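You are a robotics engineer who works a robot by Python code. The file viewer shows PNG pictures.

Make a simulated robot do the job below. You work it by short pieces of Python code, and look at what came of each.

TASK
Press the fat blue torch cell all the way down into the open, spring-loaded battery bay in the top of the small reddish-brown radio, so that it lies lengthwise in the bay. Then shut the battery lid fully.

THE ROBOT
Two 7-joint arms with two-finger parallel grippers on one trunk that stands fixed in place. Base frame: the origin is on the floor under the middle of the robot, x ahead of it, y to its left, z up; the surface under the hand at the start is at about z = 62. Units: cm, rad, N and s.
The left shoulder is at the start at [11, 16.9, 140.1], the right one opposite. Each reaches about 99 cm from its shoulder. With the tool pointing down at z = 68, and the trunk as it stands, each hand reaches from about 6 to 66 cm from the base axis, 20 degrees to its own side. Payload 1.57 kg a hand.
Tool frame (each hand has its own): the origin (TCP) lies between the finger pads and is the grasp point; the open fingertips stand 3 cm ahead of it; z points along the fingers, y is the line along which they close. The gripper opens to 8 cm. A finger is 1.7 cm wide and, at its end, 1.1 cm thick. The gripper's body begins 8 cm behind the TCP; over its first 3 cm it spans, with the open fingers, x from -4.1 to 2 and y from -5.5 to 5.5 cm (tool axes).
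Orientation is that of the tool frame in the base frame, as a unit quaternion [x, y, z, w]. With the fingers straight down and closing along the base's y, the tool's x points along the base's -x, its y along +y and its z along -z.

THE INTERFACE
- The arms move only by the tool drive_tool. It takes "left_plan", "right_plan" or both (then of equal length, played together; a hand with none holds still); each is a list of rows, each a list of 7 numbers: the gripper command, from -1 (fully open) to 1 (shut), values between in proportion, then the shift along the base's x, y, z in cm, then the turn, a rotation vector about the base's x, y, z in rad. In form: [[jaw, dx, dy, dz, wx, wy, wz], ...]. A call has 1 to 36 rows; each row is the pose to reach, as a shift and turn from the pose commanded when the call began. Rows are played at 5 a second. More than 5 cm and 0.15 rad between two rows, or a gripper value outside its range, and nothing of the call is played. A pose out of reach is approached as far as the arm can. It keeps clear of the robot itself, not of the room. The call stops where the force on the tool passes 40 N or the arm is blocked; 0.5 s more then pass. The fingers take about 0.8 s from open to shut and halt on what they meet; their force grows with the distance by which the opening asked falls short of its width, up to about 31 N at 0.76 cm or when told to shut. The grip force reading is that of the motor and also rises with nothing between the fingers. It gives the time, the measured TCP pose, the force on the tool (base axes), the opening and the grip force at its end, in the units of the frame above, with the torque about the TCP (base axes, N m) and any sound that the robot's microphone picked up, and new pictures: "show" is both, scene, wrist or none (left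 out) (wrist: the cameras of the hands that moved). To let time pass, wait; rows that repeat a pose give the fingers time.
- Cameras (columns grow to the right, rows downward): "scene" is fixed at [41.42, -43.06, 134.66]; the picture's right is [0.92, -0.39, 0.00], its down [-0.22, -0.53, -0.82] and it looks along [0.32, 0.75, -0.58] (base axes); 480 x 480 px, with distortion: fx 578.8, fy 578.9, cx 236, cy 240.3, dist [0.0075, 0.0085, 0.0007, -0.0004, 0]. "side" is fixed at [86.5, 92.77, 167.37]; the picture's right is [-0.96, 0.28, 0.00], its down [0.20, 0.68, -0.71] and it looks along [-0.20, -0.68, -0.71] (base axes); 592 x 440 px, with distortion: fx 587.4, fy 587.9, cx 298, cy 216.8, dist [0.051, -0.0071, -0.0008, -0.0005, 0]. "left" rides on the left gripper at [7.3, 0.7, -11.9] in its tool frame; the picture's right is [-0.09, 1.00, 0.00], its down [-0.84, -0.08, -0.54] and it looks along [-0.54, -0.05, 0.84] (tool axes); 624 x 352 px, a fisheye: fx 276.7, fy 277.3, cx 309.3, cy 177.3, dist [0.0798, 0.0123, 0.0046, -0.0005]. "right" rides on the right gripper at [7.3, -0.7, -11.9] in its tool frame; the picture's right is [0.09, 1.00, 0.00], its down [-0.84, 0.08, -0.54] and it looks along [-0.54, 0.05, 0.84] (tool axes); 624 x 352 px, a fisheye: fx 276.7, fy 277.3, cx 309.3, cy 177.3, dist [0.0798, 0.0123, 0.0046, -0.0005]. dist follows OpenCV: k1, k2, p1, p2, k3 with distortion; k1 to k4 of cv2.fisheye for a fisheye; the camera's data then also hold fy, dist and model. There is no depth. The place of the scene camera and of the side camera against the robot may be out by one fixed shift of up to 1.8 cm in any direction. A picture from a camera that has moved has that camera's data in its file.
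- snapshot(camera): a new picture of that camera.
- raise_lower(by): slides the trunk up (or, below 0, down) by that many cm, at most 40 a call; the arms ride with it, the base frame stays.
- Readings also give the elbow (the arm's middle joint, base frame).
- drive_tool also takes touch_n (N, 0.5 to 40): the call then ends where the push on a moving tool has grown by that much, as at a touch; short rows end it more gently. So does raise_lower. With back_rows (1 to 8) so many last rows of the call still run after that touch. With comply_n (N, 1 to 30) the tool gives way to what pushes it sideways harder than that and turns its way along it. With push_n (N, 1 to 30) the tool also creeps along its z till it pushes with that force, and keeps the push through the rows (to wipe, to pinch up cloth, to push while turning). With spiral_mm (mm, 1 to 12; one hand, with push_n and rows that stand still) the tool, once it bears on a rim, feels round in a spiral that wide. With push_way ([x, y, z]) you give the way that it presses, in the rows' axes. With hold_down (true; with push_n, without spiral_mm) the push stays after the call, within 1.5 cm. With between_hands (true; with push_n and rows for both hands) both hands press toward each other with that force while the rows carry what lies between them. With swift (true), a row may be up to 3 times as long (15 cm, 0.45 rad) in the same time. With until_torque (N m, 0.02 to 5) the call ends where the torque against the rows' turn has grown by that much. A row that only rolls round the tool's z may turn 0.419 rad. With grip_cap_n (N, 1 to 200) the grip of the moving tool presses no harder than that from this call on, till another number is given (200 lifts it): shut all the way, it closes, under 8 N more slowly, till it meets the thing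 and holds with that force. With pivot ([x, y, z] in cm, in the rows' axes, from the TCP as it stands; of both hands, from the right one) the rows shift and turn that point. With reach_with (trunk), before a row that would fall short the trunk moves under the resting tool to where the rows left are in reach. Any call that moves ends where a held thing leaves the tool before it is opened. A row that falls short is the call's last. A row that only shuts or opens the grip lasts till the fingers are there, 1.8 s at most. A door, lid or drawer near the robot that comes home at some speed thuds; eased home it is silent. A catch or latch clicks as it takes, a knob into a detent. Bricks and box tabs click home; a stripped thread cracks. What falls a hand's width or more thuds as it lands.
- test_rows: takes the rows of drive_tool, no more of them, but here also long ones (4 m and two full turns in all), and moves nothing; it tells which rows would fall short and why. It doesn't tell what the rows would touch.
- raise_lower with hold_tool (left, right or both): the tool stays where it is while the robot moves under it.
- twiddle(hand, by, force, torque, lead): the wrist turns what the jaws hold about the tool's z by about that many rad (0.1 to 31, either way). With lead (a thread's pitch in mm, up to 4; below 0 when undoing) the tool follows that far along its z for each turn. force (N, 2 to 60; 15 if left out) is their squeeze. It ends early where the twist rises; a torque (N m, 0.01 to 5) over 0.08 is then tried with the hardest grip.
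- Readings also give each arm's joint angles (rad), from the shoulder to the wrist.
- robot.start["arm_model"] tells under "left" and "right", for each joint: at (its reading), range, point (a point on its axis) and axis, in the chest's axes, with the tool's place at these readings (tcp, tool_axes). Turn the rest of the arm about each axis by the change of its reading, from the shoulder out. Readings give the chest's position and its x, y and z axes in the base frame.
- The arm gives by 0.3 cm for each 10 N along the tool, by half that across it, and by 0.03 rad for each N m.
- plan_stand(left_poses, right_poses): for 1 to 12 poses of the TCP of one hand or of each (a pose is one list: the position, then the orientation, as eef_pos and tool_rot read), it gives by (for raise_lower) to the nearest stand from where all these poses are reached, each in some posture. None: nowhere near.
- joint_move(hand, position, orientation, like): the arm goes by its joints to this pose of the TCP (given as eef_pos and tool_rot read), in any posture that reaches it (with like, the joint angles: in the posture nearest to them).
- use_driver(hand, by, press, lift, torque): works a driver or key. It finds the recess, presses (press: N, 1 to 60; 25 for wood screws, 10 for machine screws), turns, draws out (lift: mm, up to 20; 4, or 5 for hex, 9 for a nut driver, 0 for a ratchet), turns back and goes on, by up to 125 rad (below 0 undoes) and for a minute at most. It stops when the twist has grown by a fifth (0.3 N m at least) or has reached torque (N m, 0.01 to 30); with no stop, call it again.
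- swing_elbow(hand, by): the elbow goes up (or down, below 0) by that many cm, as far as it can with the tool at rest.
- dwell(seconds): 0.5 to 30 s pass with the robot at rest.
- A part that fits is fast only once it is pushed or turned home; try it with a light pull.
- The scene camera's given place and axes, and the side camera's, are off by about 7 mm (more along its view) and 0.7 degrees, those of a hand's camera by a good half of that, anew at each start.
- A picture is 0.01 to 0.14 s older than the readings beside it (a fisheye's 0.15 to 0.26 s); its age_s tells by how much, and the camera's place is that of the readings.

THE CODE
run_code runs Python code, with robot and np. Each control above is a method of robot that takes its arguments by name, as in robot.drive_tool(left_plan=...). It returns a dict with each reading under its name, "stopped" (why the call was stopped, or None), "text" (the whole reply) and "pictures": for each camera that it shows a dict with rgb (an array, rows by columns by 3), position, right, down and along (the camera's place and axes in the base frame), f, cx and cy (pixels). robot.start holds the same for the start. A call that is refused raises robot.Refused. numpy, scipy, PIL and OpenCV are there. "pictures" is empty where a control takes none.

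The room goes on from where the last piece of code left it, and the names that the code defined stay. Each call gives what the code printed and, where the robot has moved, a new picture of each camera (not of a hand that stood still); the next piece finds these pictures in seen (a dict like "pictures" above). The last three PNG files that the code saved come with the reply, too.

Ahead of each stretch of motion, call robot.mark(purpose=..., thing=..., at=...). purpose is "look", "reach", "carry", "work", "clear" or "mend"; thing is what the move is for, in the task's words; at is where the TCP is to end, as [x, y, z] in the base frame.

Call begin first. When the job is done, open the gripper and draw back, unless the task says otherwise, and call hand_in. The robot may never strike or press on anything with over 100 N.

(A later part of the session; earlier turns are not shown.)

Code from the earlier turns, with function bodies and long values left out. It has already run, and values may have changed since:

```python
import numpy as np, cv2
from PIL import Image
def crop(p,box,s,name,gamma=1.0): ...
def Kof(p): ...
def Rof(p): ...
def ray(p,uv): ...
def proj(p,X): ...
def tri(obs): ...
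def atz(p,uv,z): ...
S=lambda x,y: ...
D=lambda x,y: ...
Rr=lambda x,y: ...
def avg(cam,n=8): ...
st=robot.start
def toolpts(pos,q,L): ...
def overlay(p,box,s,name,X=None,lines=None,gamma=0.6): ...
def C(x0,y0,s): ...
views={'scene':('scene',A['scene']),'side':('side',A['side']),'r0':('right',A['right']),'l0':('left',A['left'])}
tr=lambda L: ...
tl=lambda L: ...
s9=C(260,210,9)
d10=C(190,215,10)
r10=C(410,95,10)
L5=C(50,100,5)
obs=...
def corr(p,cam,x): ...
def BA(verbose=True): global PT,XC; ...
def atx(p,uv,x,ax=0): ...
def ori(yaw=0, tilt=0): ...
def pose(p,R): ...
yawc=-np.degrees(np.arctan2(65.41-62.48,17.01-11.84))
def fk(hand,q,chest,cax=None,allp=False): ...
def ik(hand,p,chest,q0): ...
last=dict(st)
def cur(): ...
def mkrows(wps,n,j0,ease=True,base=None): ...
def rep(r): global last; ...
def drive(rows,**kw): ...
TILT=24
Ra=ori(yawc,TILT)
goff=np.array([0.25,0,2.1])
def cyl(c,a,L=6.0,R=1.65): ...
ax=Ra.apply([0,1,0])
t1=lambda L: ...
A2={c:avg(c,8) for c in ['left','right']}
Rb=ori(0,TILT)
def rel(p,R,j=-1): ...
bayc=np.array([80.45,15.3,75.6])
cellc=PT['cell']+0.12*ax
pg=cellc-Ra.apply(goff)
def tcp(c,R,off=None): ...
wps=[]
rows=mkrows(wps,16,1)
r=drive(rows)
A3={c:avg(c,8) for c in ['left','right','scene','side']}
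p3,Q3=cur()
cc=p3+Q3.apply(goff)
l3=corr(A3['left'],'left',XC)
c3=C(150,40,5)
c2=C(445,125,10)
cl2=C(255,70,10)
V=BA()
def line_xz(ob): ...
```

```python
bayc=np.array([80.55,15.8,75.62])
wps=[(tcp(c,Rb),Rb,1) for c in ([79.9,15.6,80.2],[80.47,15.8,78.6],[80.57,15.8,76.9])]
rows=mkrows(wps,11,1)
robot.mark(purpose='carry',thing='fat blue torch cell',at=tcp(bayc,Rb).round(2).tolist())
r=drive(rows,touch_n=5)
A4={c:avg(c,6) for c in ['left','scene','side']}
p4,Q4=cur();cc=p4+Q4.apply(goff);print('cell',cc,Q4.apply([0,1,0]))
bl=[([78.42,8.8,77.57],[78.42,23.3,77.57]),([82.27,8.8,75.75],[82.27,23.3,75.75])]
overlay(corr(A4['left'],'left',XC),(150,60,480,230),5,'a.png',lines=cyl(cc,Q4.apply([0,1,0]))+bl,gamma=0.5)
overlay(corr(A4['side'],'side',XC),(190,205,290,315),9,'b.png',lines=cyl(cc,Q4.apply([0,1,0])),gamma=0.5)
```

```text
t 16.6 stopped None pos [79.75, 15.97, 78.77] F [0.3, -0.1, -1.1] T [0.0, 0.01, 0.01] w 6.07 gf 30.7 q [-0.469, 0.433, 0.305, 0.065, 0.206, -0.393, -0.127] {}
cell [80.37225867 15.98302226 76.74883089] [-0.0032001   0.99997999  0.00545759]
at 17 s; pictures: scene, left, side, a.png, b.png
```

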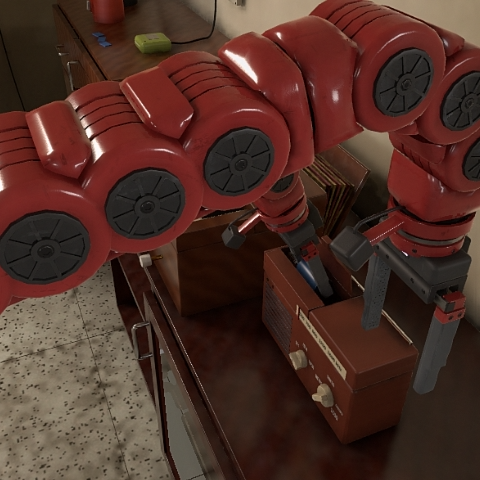

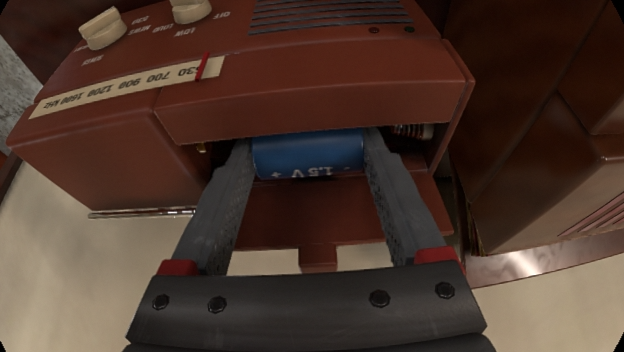

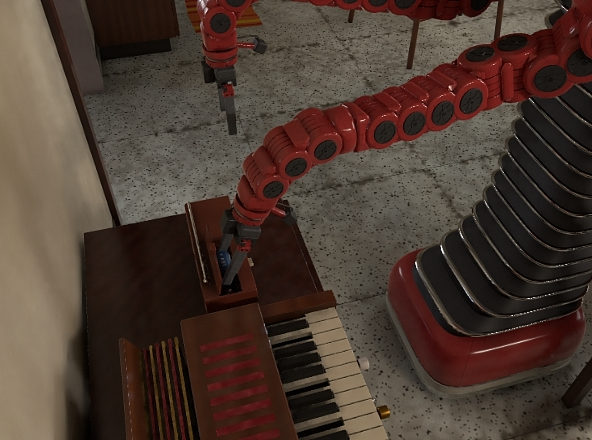

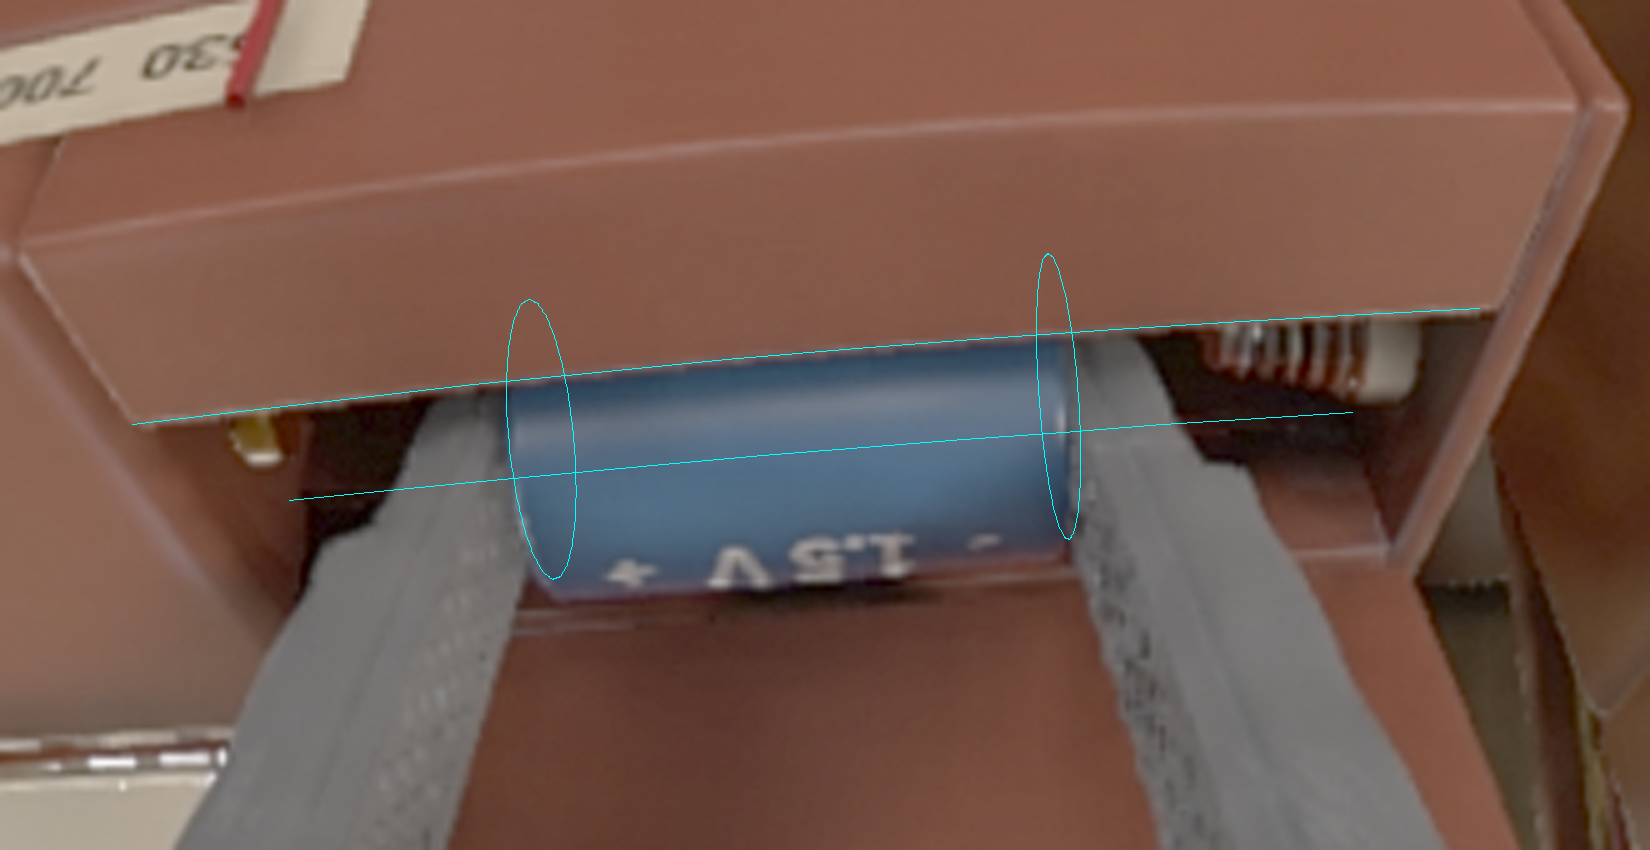

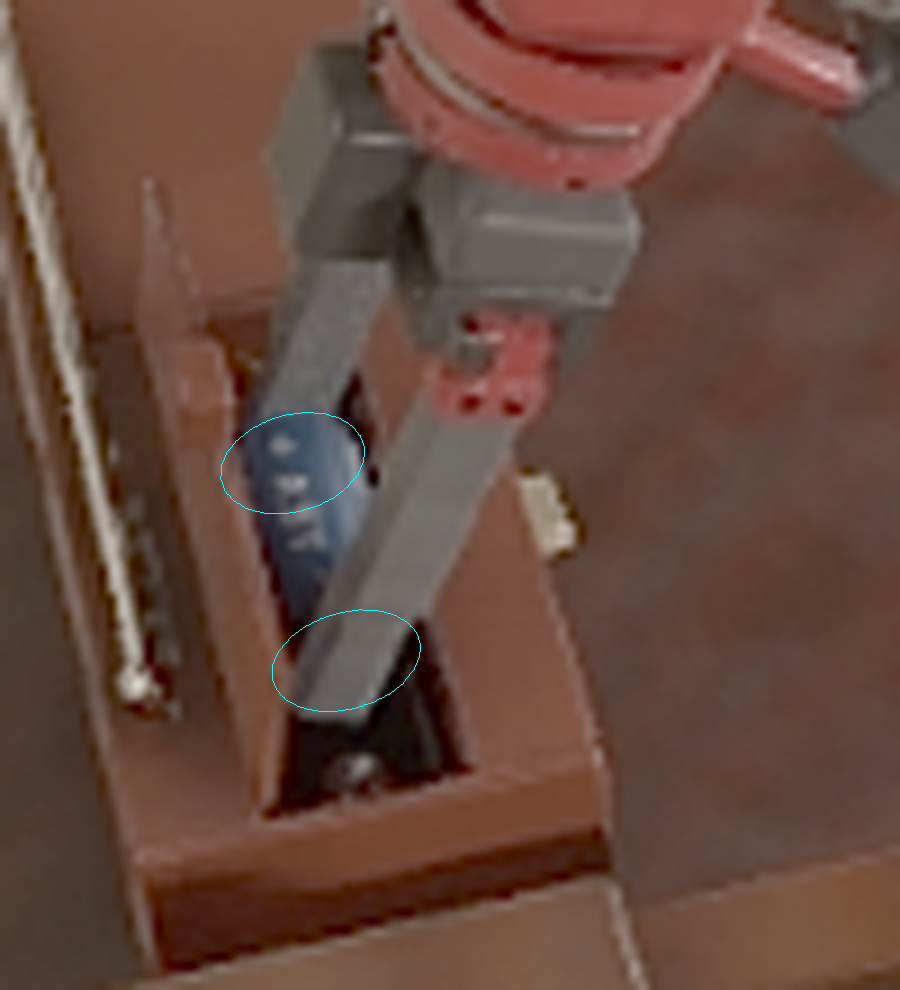

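```python
robot.mark(purpose='work',thing='fat blue torch cell',at=tcp(bayc,Rb).round(2).tolist())
rows=[[1,0.09*min(1,i/2),-0.15*min(1,i/3),-0.18*i,0,0,0] for i in range(1,12)]
r=drive(rows,touch_n=9);print(r['text'])
p4,Q4=cur();cc=p4+Q4.apply(goff);print('cell',cc,Q4.apply([0,1,0]))
A4={c:avg(c,6) for c in ['left','scene','side']}
overlay(corr(A4['left'],'left',XC),(150,60,480,230),5,'a.png',lines=cyl(cc,Q4.apply([0,1,0]))+bl,gamma=0.5)
overlay(corr(A4['side'],'side',XC),(190,205,290,315),9,'b.png',lines=cyl(cc,Q4.apply([0,1,0])),gamma=0.5)
```

```text
t 19.5 stopped stopped in row 11 (left hand): the force on the tool changed by as much as was asked; the commanded pose now lies on the row's line, as far along as the tool got pos [79.91, 15.84, 77.58] F [-1.2, 1.7, 1.2] T [-0.02, 0.05, -0.05] w 6.07 gf 31.4 q [-0.435, 0.44, 0.279, 0.042, 0.185, -0.368, -0.129] {}
time: 19.5
left_eef_pos: [79.91, 15.84, 77.58]
left_tool_rot: [0.001, 0.978, 0.0, 0.21]
left_contact_force: [-1.2, 1.7, 1.2]
left_ft_torque: [-0.02, 0.05, -0.05]
left_width: 6.07
left_gripper_force: 31.4
left_joint angles: [-0.435, 0.44, 0.279, 0.042, 0.185, -0.368, -0.129]
left_elbow: [50.16, 13.7, 104.6]
right_eef_pos: [72.73, -12.52, 93.99]
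right_tool_rot: [0.001, 1.0, 0.0, -0.001]
right_contact_force: [0.2, 0.6, -0.7]
right_ft_torque: [0.0, 0.0, 0.0]
right_width: 7.99
right_gripper_force: 0.1
right_joint angles: [-0.239, 0.59, 0.112, 0.014, -0.047, -0.607, 0.01]
right_elbow: [52.7, -12.6, 119.8]
left joints allow a turn about the tool's z of: [3.142, -3.142]
trunk travel left (down, up): [-59.4, 29.6]
chest position: [0.36, 0.0, 119.49]
chest axes: [[1.0, 0.0, -0.0033], [0.0, 1.0, -0.0001], [0.0033, 0.0001, 1.0]]
stopped in row 11 (left hand): the force on the tool changed by as much as was asked; the commanded pose now lies on the row's line, as far along as the tool got
cell [80.54412928 15.83960723 75.56248175] [1.95485641e-03 9.99998001e-01 4.19754444e-04]
at 19 s; pictures: scene, left, side, a.png, b.png
```

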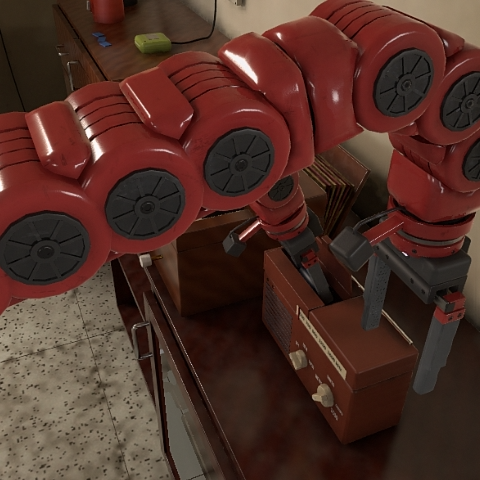

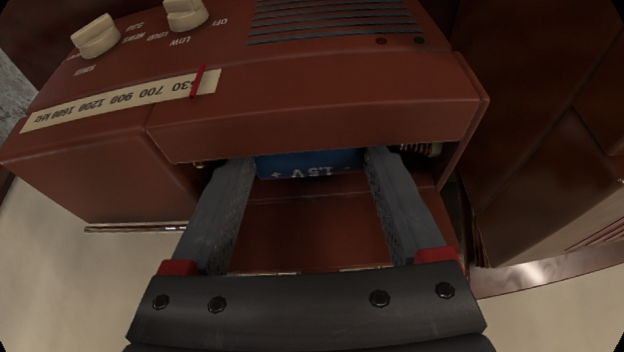

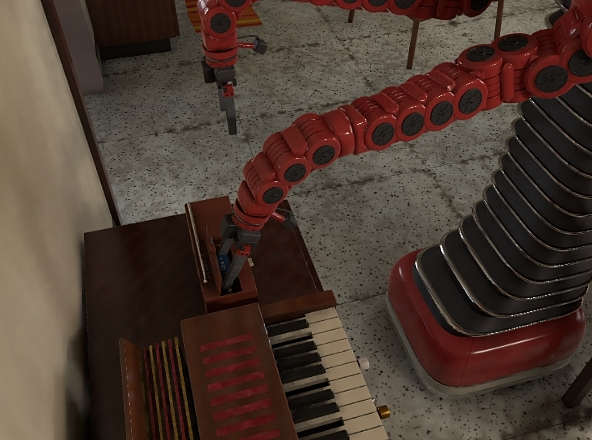

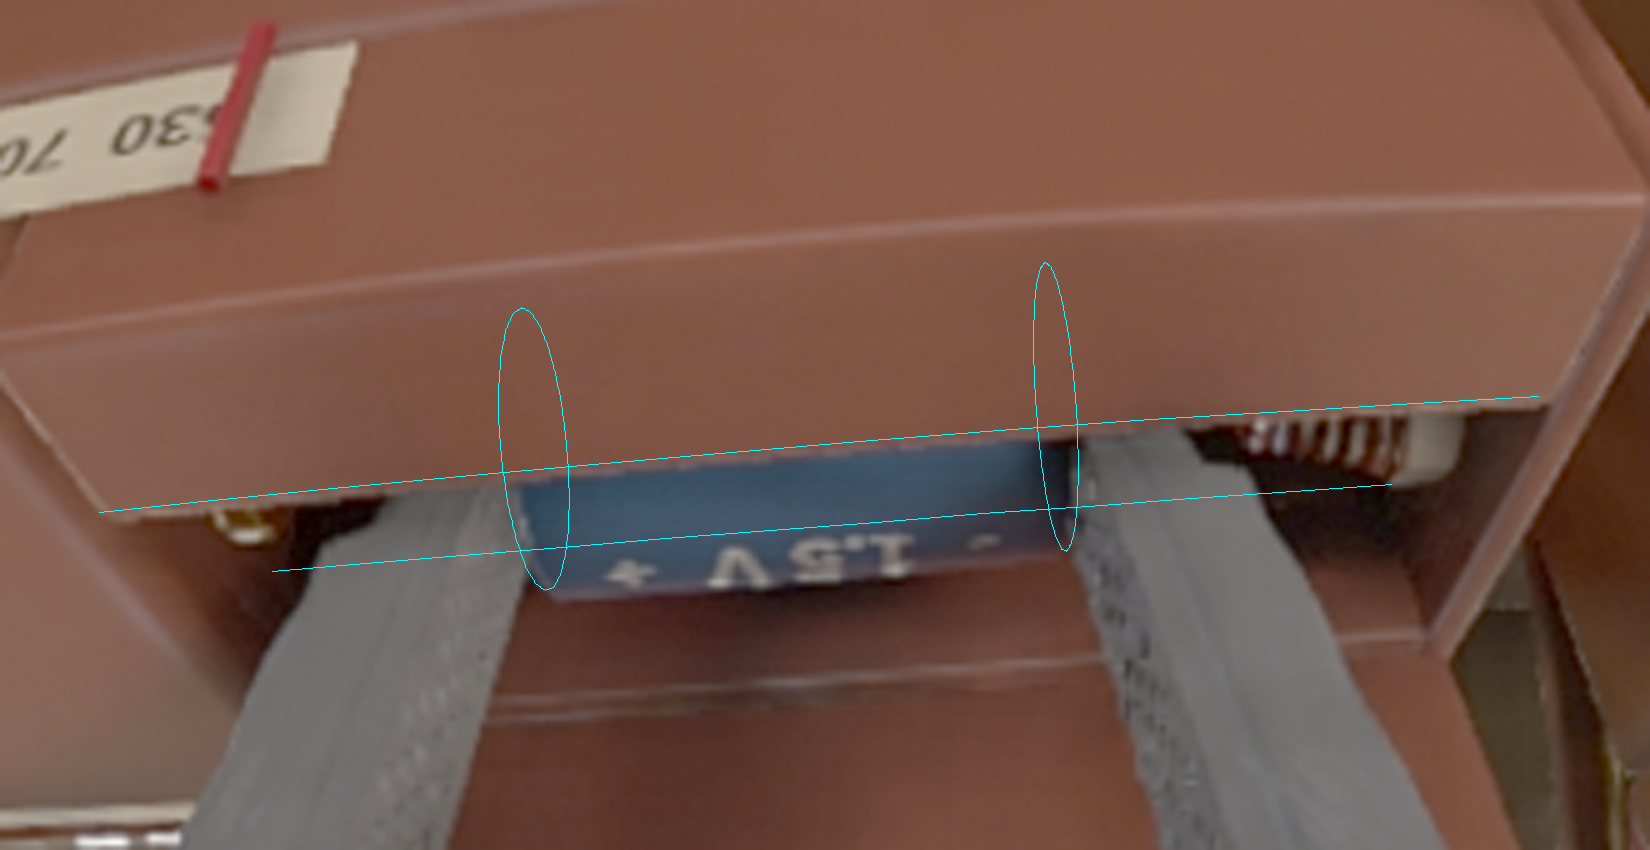

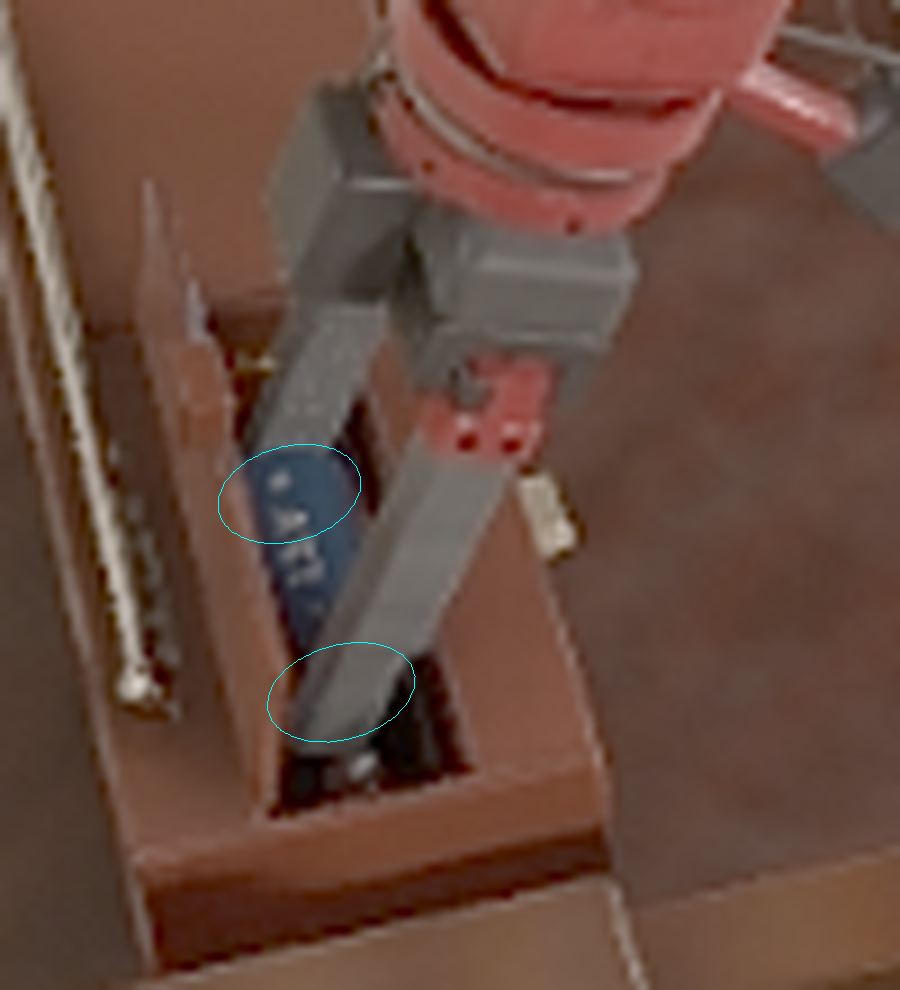

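```python
tipoff=np.array([0,0,3.]);Noff=np.array([0.78,0,3.])
Rl=ori(0,26)
J=-0.7
wps=[(tcp([80.3,15.84,77.6],Rb,tipoff),Rb,J),(tcp([80.0,15.9,80.5],Rb,tipoff),Rb,J),(tcp([80.4,16.0,83.3],Rl,tipoff),Rl,J)]
rows=[[J,0,0,0,0,0,0]]*2+mkrows(wps,10,J)
print(robot.test_rows(left_plan=rows)['text'])
robot.mark(purpose='clear',thing='fat blue torch cell',at=wps[-1][0].round(2).tolist())
r=drive(rows)
A5={c:avg(c,6) for c in ['left','scene','side','right']}
cs=np.array([80.58,15.88,75.62])
overlay(corr(A5['left'],'left',XC),(150,10,480,180),5,'a.png',lines=cyl(cs,[0,1,0]),gamma=0.5)
c1=overlay(corr(A5['side'],'side',XC),(190,205,290,315),8,None,lines=cyl(cs,[0,1,0]),gamma=0.5)
c2_=overlay(corr(A5['scene'],'scene',XC),(255,205,365,315),8,None,lines=cyl(cs,[0,1,0]),gamma=0.5)
Image.fromarray(np.hstack([c1,c2_])).save('b.png')
overlay(corr(A5['right'],'right',XC),(445,125,565,220),9,'c.png',lines=cyl(cs,[0,1,0]),X=np.array([PT['lt+'],PT['lt-']]),gamma=0.45)
```

```text
every row is in reach
t 23.0 stopped None pos [79.05, 15.93, 85.82] F [-0.5, -0.4, -0.5] T [0.0, -0.01, -0.02] w 6.72 gf 0.0 q [-0.581, 0.403, 0.407, 0.155, 0.323, -0.49, -0.096] {}
at 23 s; pictures: scene, left, side, a.png, b.png, c.png
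```

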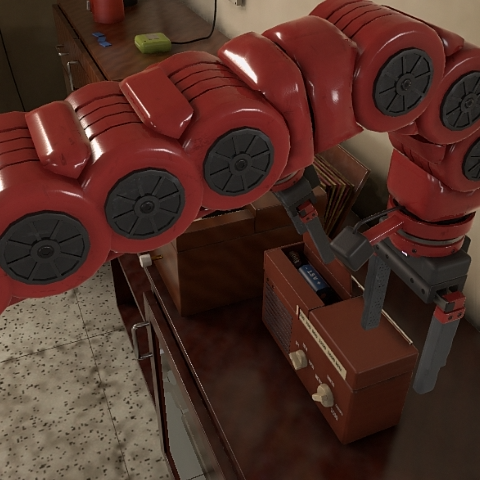

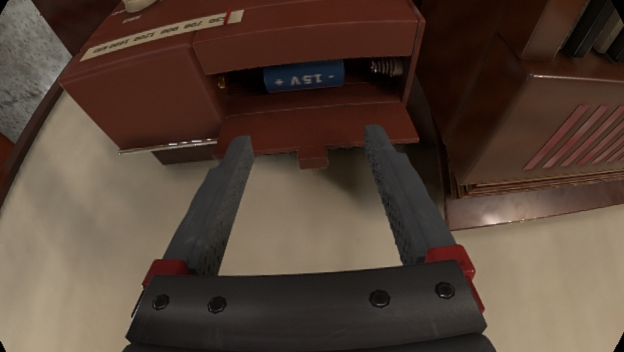

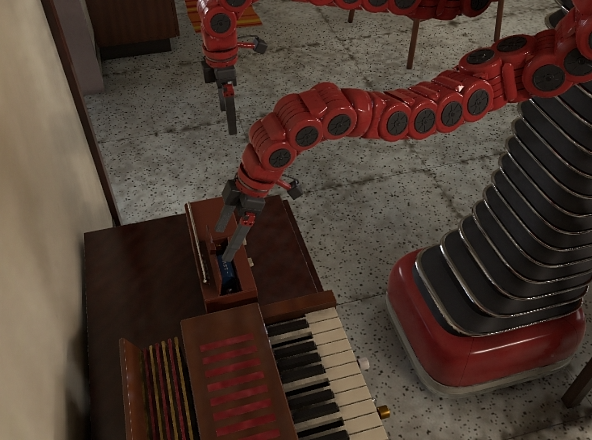

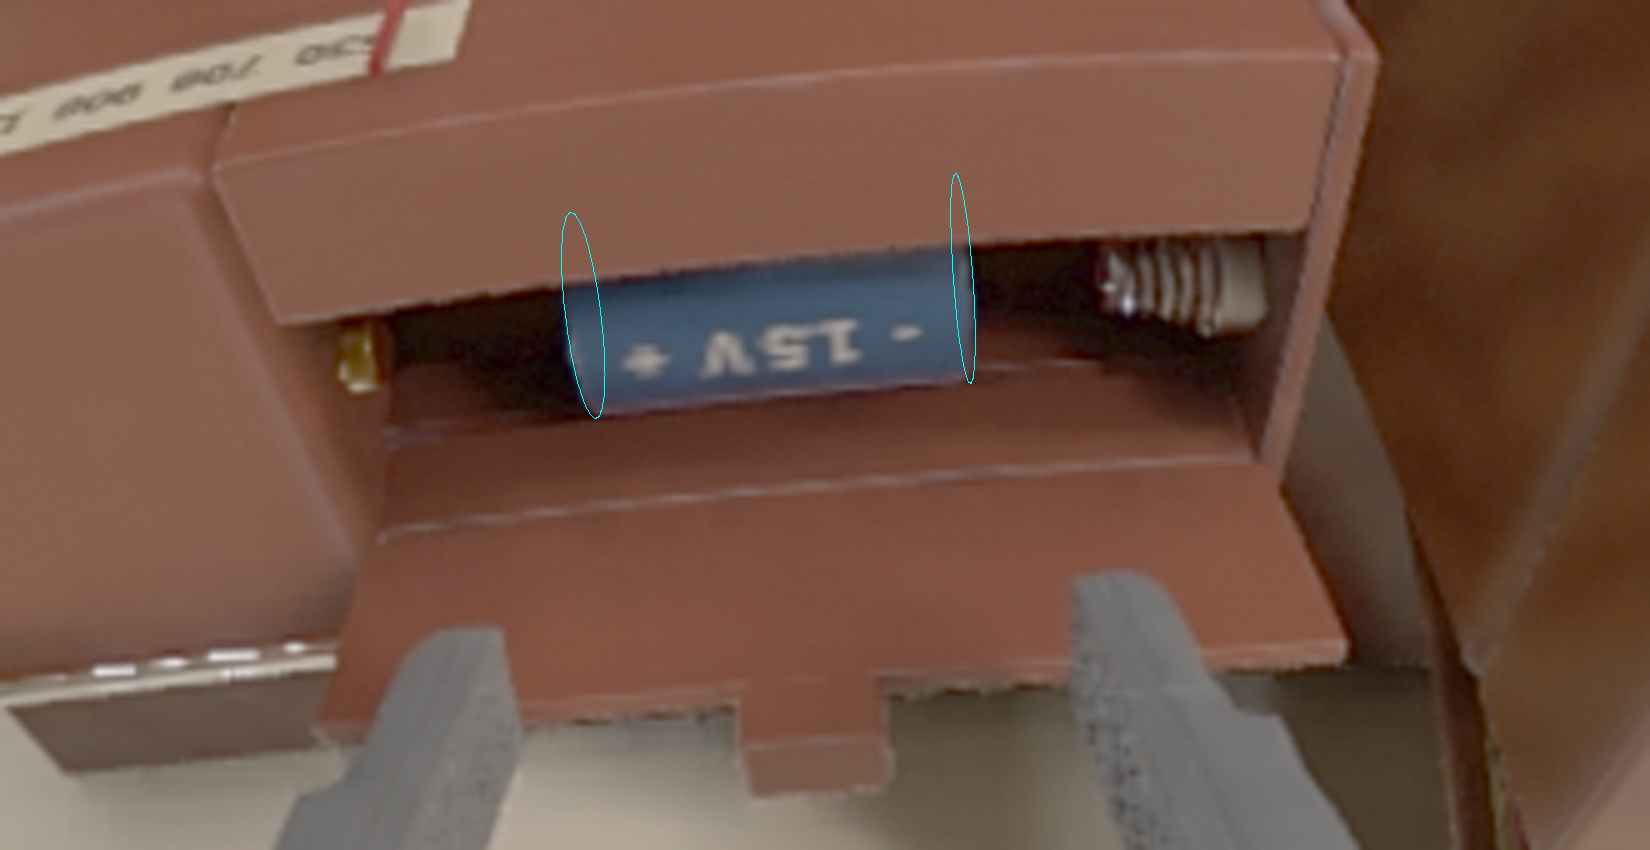

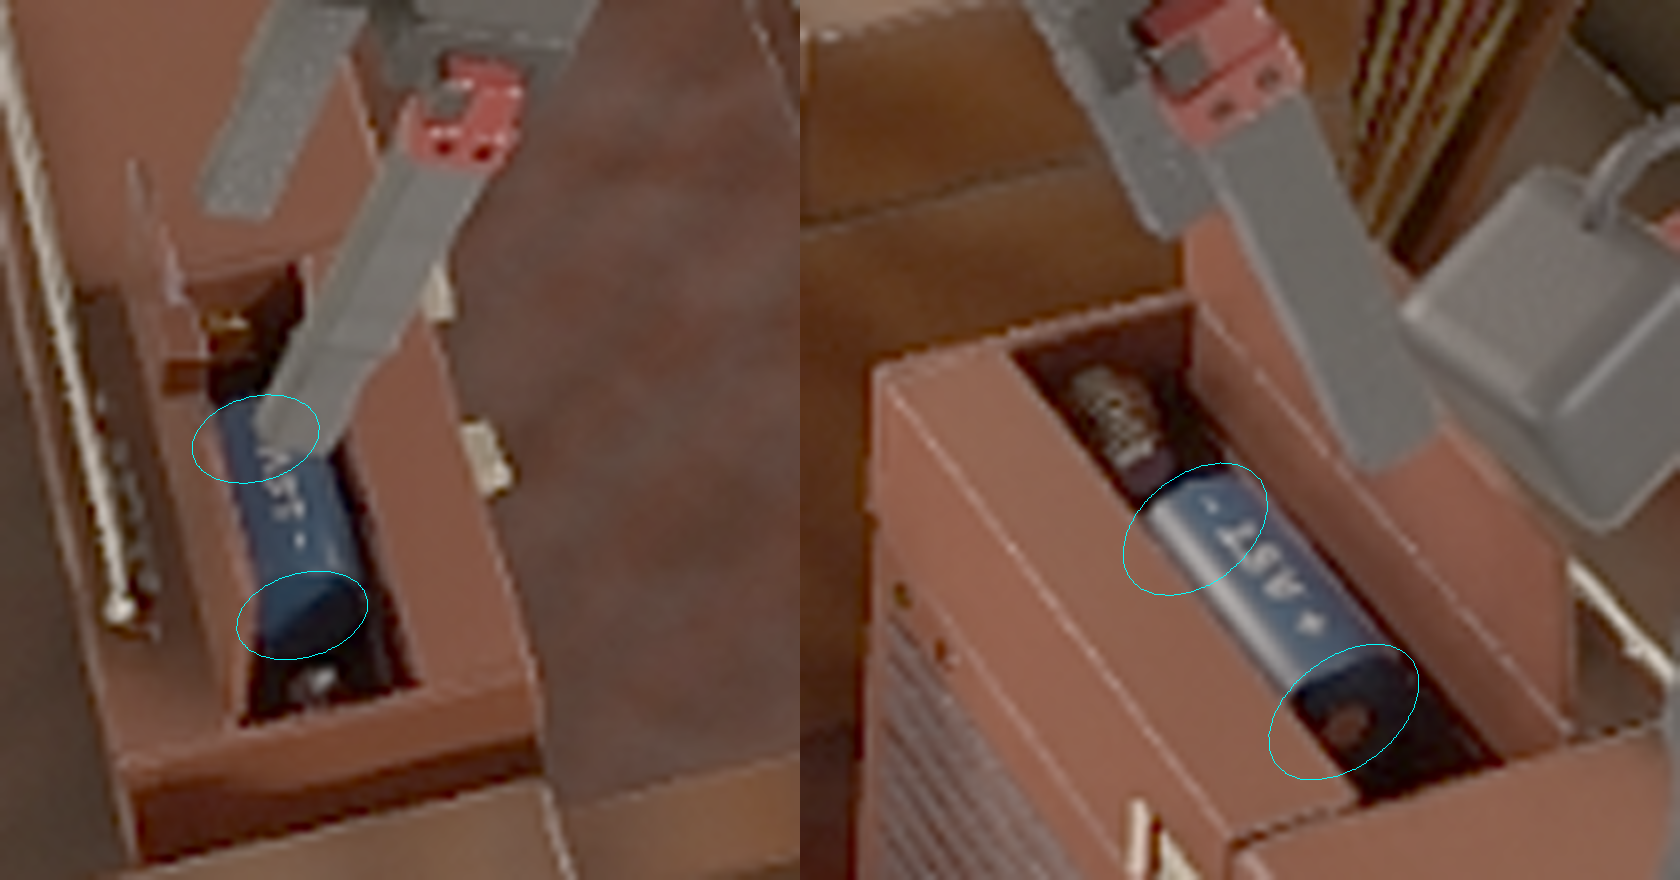

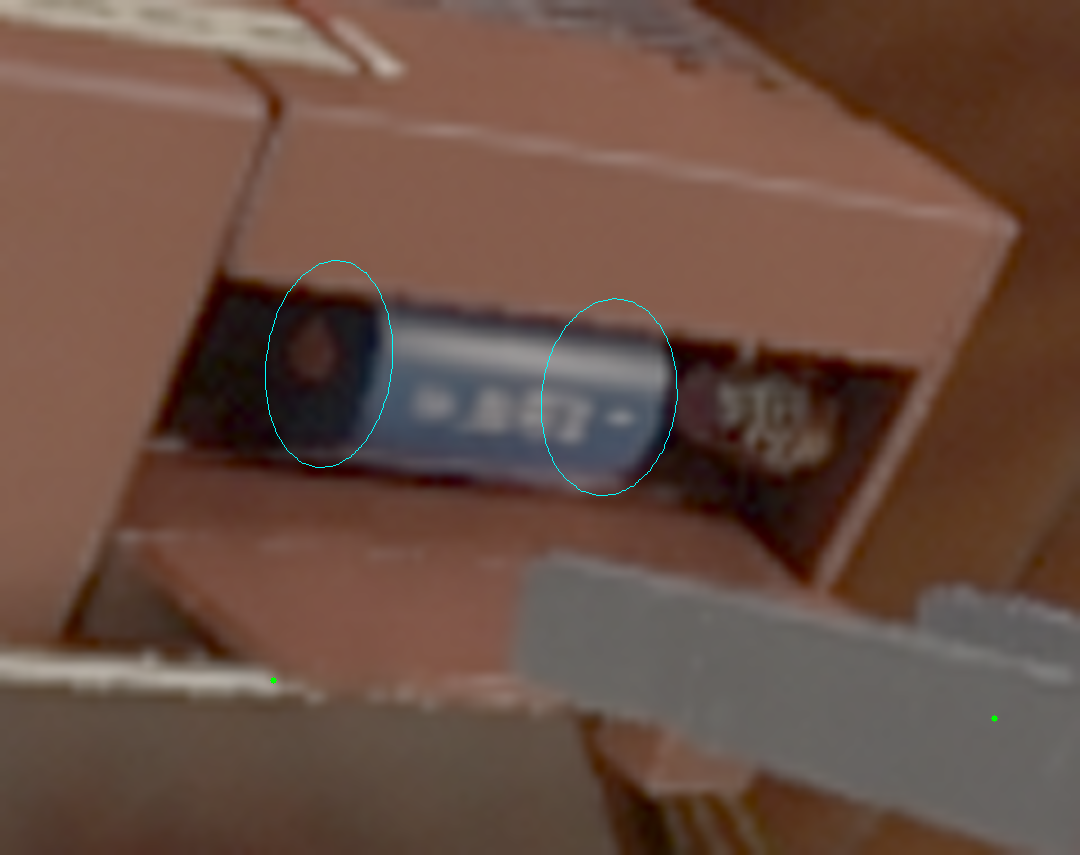

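```python
Hh=np.array([82.9,16.0,77.62])
def arcN(th,r=3.6,t=0.25):
    a=np.radians(th);return Hh+r*np.array([-np.cos(a),0,np.sin(a)])+t*np.array([np.sin(a),0,np.cos(a)])
w1=[(tcp(n,Rl,Noff),Rl,J) for n in ([81.2,16,83.4],[82.75,16,83.25],[83.5,16,82.3],[83.4,16,81.25])]
rows1=mkrows(w1,9,J)
w2=[(tcp(arcN(t),Rl,Noff),Rl,J) for t in (85,72,60,48,36,24,12)]
tx=robot.test_rows(left_plan=rows1+[rel(p,R,J) for p,R,j in w2])['text'];print(tx)
if tx.startswith('every'):
    robot.mark(purpose='reach',thing='battery lid',at=w1[-1][0].round(2).tolist())
    r=drive(rows1)
    p,Q=cur();print('N',p+Q.apply(Noff))
    if r['stopped'] is None and np.linalg.norm(r['left_contact_force'])<3:
        robot.mark(purpose='work',thing='battery lid',at=tcp(arcN(0),Rl,Noff).round(2).tolist())
        r=drive(mkrows(w2,14,J,ease=False),touch_n=5)
        p,Q=cur();print('N',p+Q.apply(Noff));print(r['text'][-400:])
A6={c:avg(c,4) for c in ['left','scene','side']}
overlay(A6['left'],(150,40,480,210),4,'a.png',gamma=0.5)
c1=overlay(A6['side'],(190,205,290,315),7,None,gamma=0.5)
c2_=overlay(A6['scene'],(255,205,365,315),7,None,gamma=0.5)
Image.fromarray(np.hstack([c1,c2_])).save('b.png')
```

```text
every row is in reach
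t 26.0 stopped None pos [82.85, 15.99, 84.33] F [-0.6, -0.4, -0.1] T [0.01, 0.02, 0.06] w 6.72 gf 0.0 q [-0.332, 0.511, 0.215, 0.003, 0.061, -0.367, -0.105] {}
N [83.45754051 15.99548695 81.29038417]
t 30.1 stopped None pos [78.75, 15.98, 81.71] F [1.1, 0.6, -0.5] T [0.02, 0.04, 0.01] w 6.72 gf 0.0 q [-0.698, 0.525, 0.464, -0.045, 0.12, -0.318, -0.283] {}
N [79.35162548 15.97417021 78.66920852]
right_ft_torque: [0.0, 0.0, 0.0]
right_width: 7.99
right_gripper_force: 0.0
right_joint angles: [-0.246, 0.59, 0.115, 0.014, -0.049, -0.607, 0.007]
right_elbow: [53.07, -12.74, 119.63]
left joints allow a turn about the tool's z of: [2.967, -3.142]
trunk travel left (down, up): [-59.4, 29.6]
chest position: [0.55, 0.07, 119.48]
chest axes: [[1.0, 0.0, -0.0037], [0.0, 1.0, 0.0], [0.0037, 0.0, 1.0]]
at 30 s; pictures: scene, left, side, a.png, b.png
```

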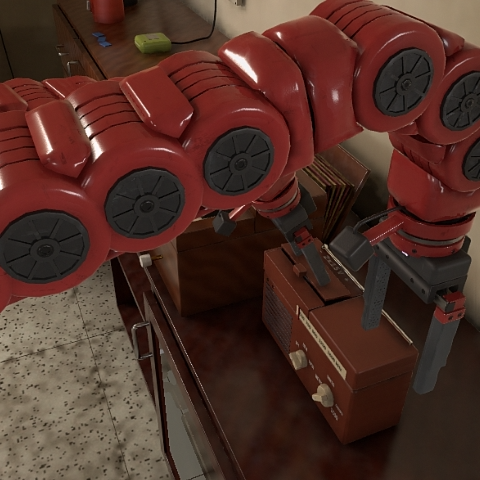

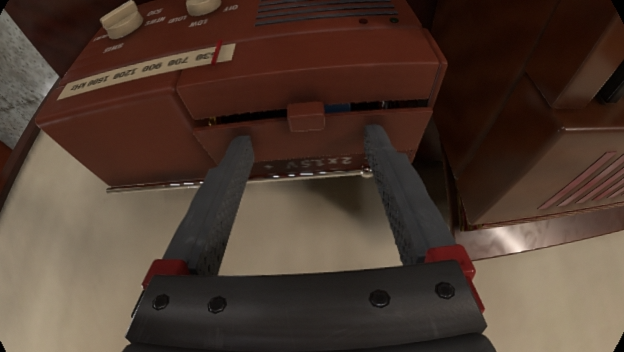

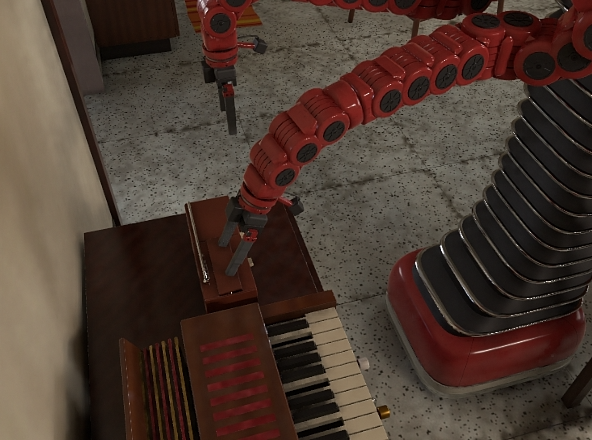

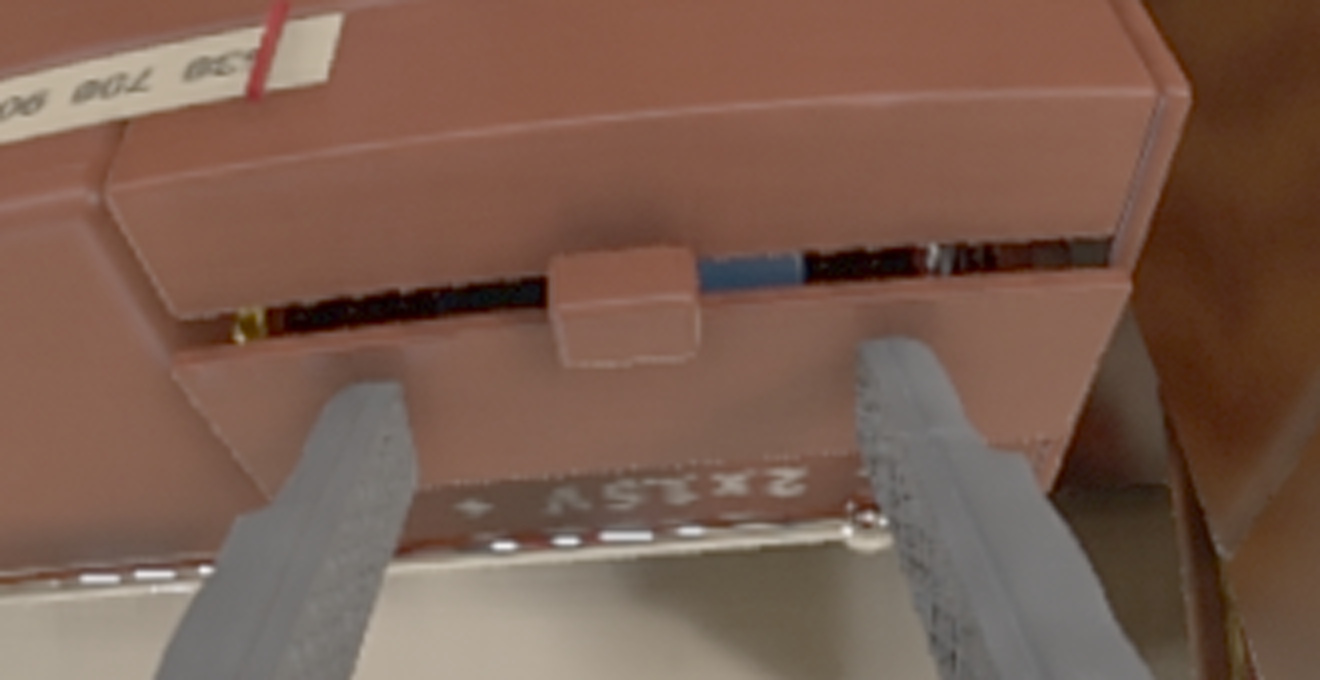

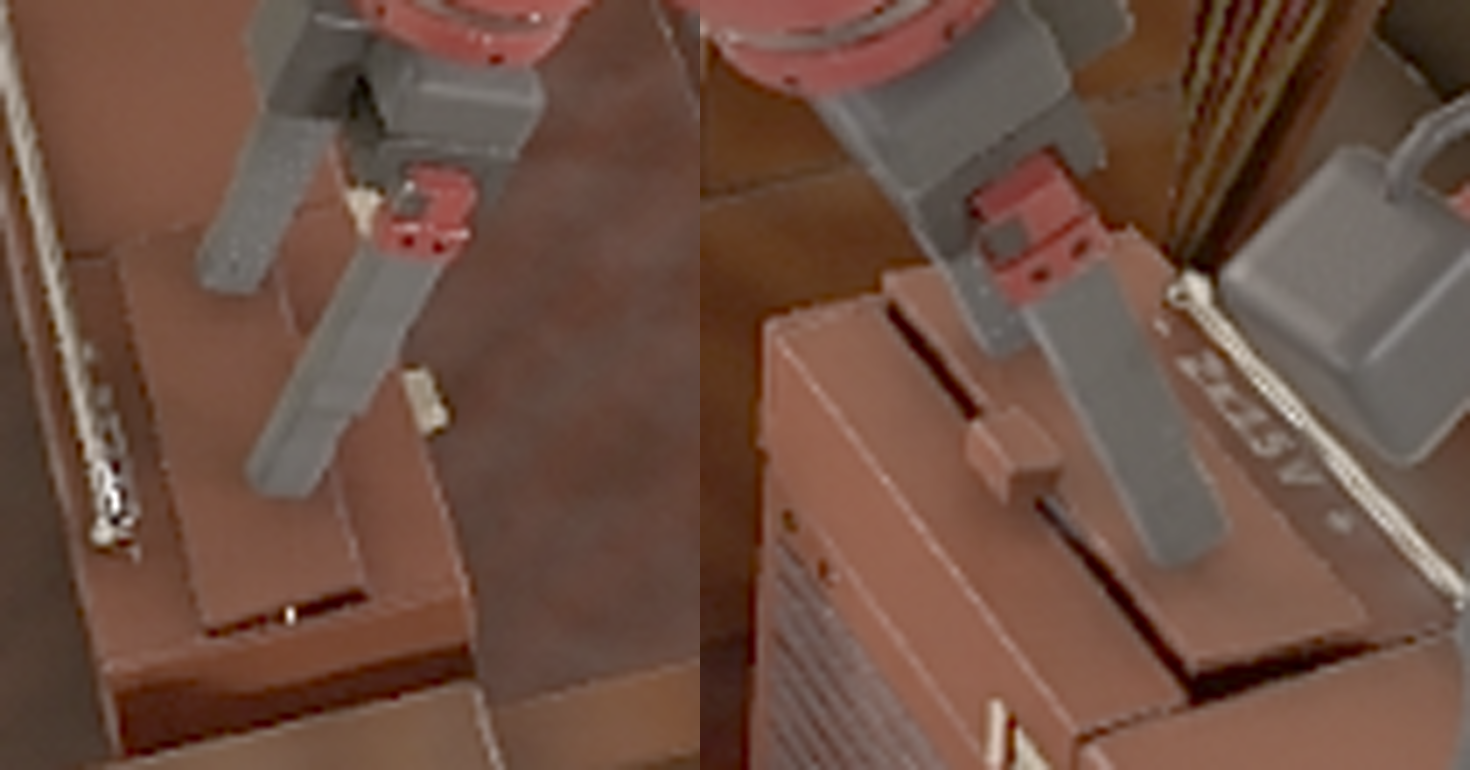

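```python
a6=avg('left',12)
overlay(corr(a6,'left',XC),(200,85,440,145),7,'a.png',lines=cyl(cs,[0,1,0]),gamma=0.3)
for u,v in [(235,118),(250,116),(265,115),(275,114),(283,113),(335,108),(365,106)]: print(u,v,a6['rgb'][v,u].round(1))
```

```text
235 118 [2.5 0.5 0.6]
250 116 [4.1 1.9 1.9]
265 115 [1.1 0.8 1.1]
275 114 [1.2 1.1 1. ]
283 113 [0.9 1.1 1.8]
335 108 [11.7 18.8 28.2]
365 106 [2.  0.3 0.4]
at 30 s; pictures: a.png
```

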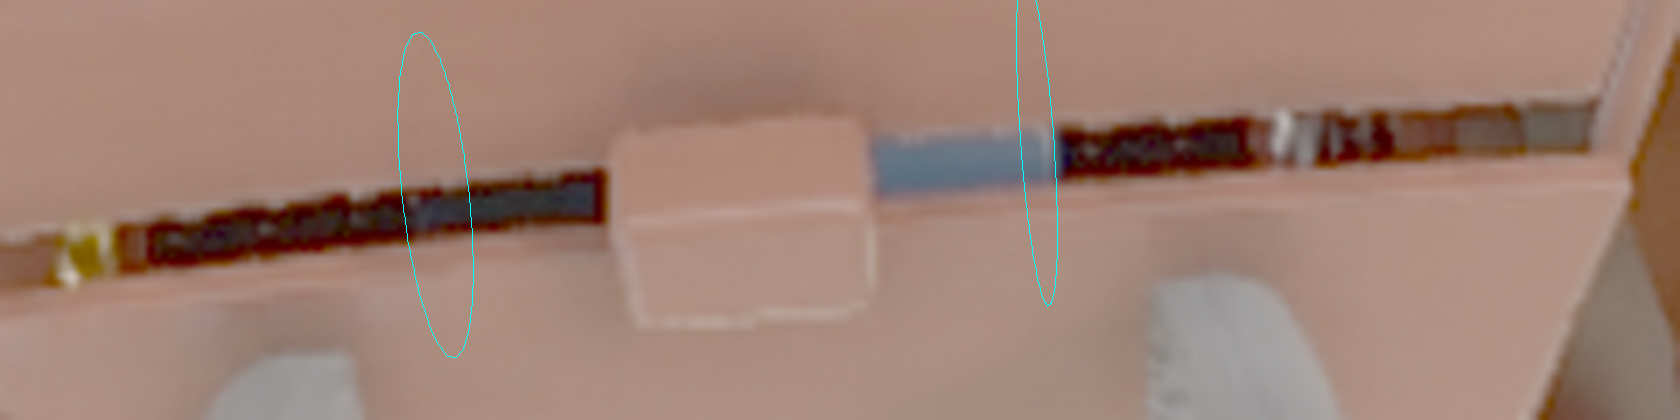

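```python
robot.mark(purpose='work',thing='battery lid',at=tcp(arcN(0),Rl,Noff).round(2).tolist())
rows=[[J,-0.08*min(1,i/4),0,-0.2*i,0,0,0] for i in range(1,10)]
r=drive(rows,touch_n=10);print(r['text'][-330:]);print([k for k in r if k not in st])
p,Q=cur();print('N',p+Q.apply(Noff))
A7={c:avg(c,4) for c in ['left','scene','side']}
overlay(A7['left'],(150,40,480,210),4,'a.png',gamma=0.5)
c1=overlay(A7['side'],(190,205,290,315),7,None,gamma=0.5)
c2_=overlay(A7['scene'],(255,205,365,315),7,None,gamma=0.5)
Image.fromarray(np.hstack([c1,c2_])).save('b.png')
```

```text
t 31.9 stopped stopped in row 6 (left hand): the force on the tool changed by as much as was asked; the commanded pose now lies on the row's line, as far along as the tool got pos [78.82, 15.92, 81.44] F [0.8, -0.3, 1.9] T [0.03, -0.01, -0.01] w 6.72 gf 0.0 q [-0.695, 0.524, 0.461, -0.049, 0.126, -0.311, -0.284] {'heard': 'thud'}
runk travel left (down, up): [-59.5, 29.5]
chest position: [0.51, 0.05, 119.46]
chest axes: [[1.0, 0.0, -0.0034], [0.0, 1.0, 0.0001], [0.0034, -0.0001, 1.0]]
heard: thud
stopped in row 6 (left hand): the force on the tool changed by as much as was asked; the commanded pose now lies on the row's line, as far along as the tool got
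["left joints allow a turn about the tool's z of", 'heard', 'stopped in row 6 (left hand)']
N [79.43485066 15.92033912 78.40184949]
at 32 s; pictures: scene, left, side, a.png, b.png
```

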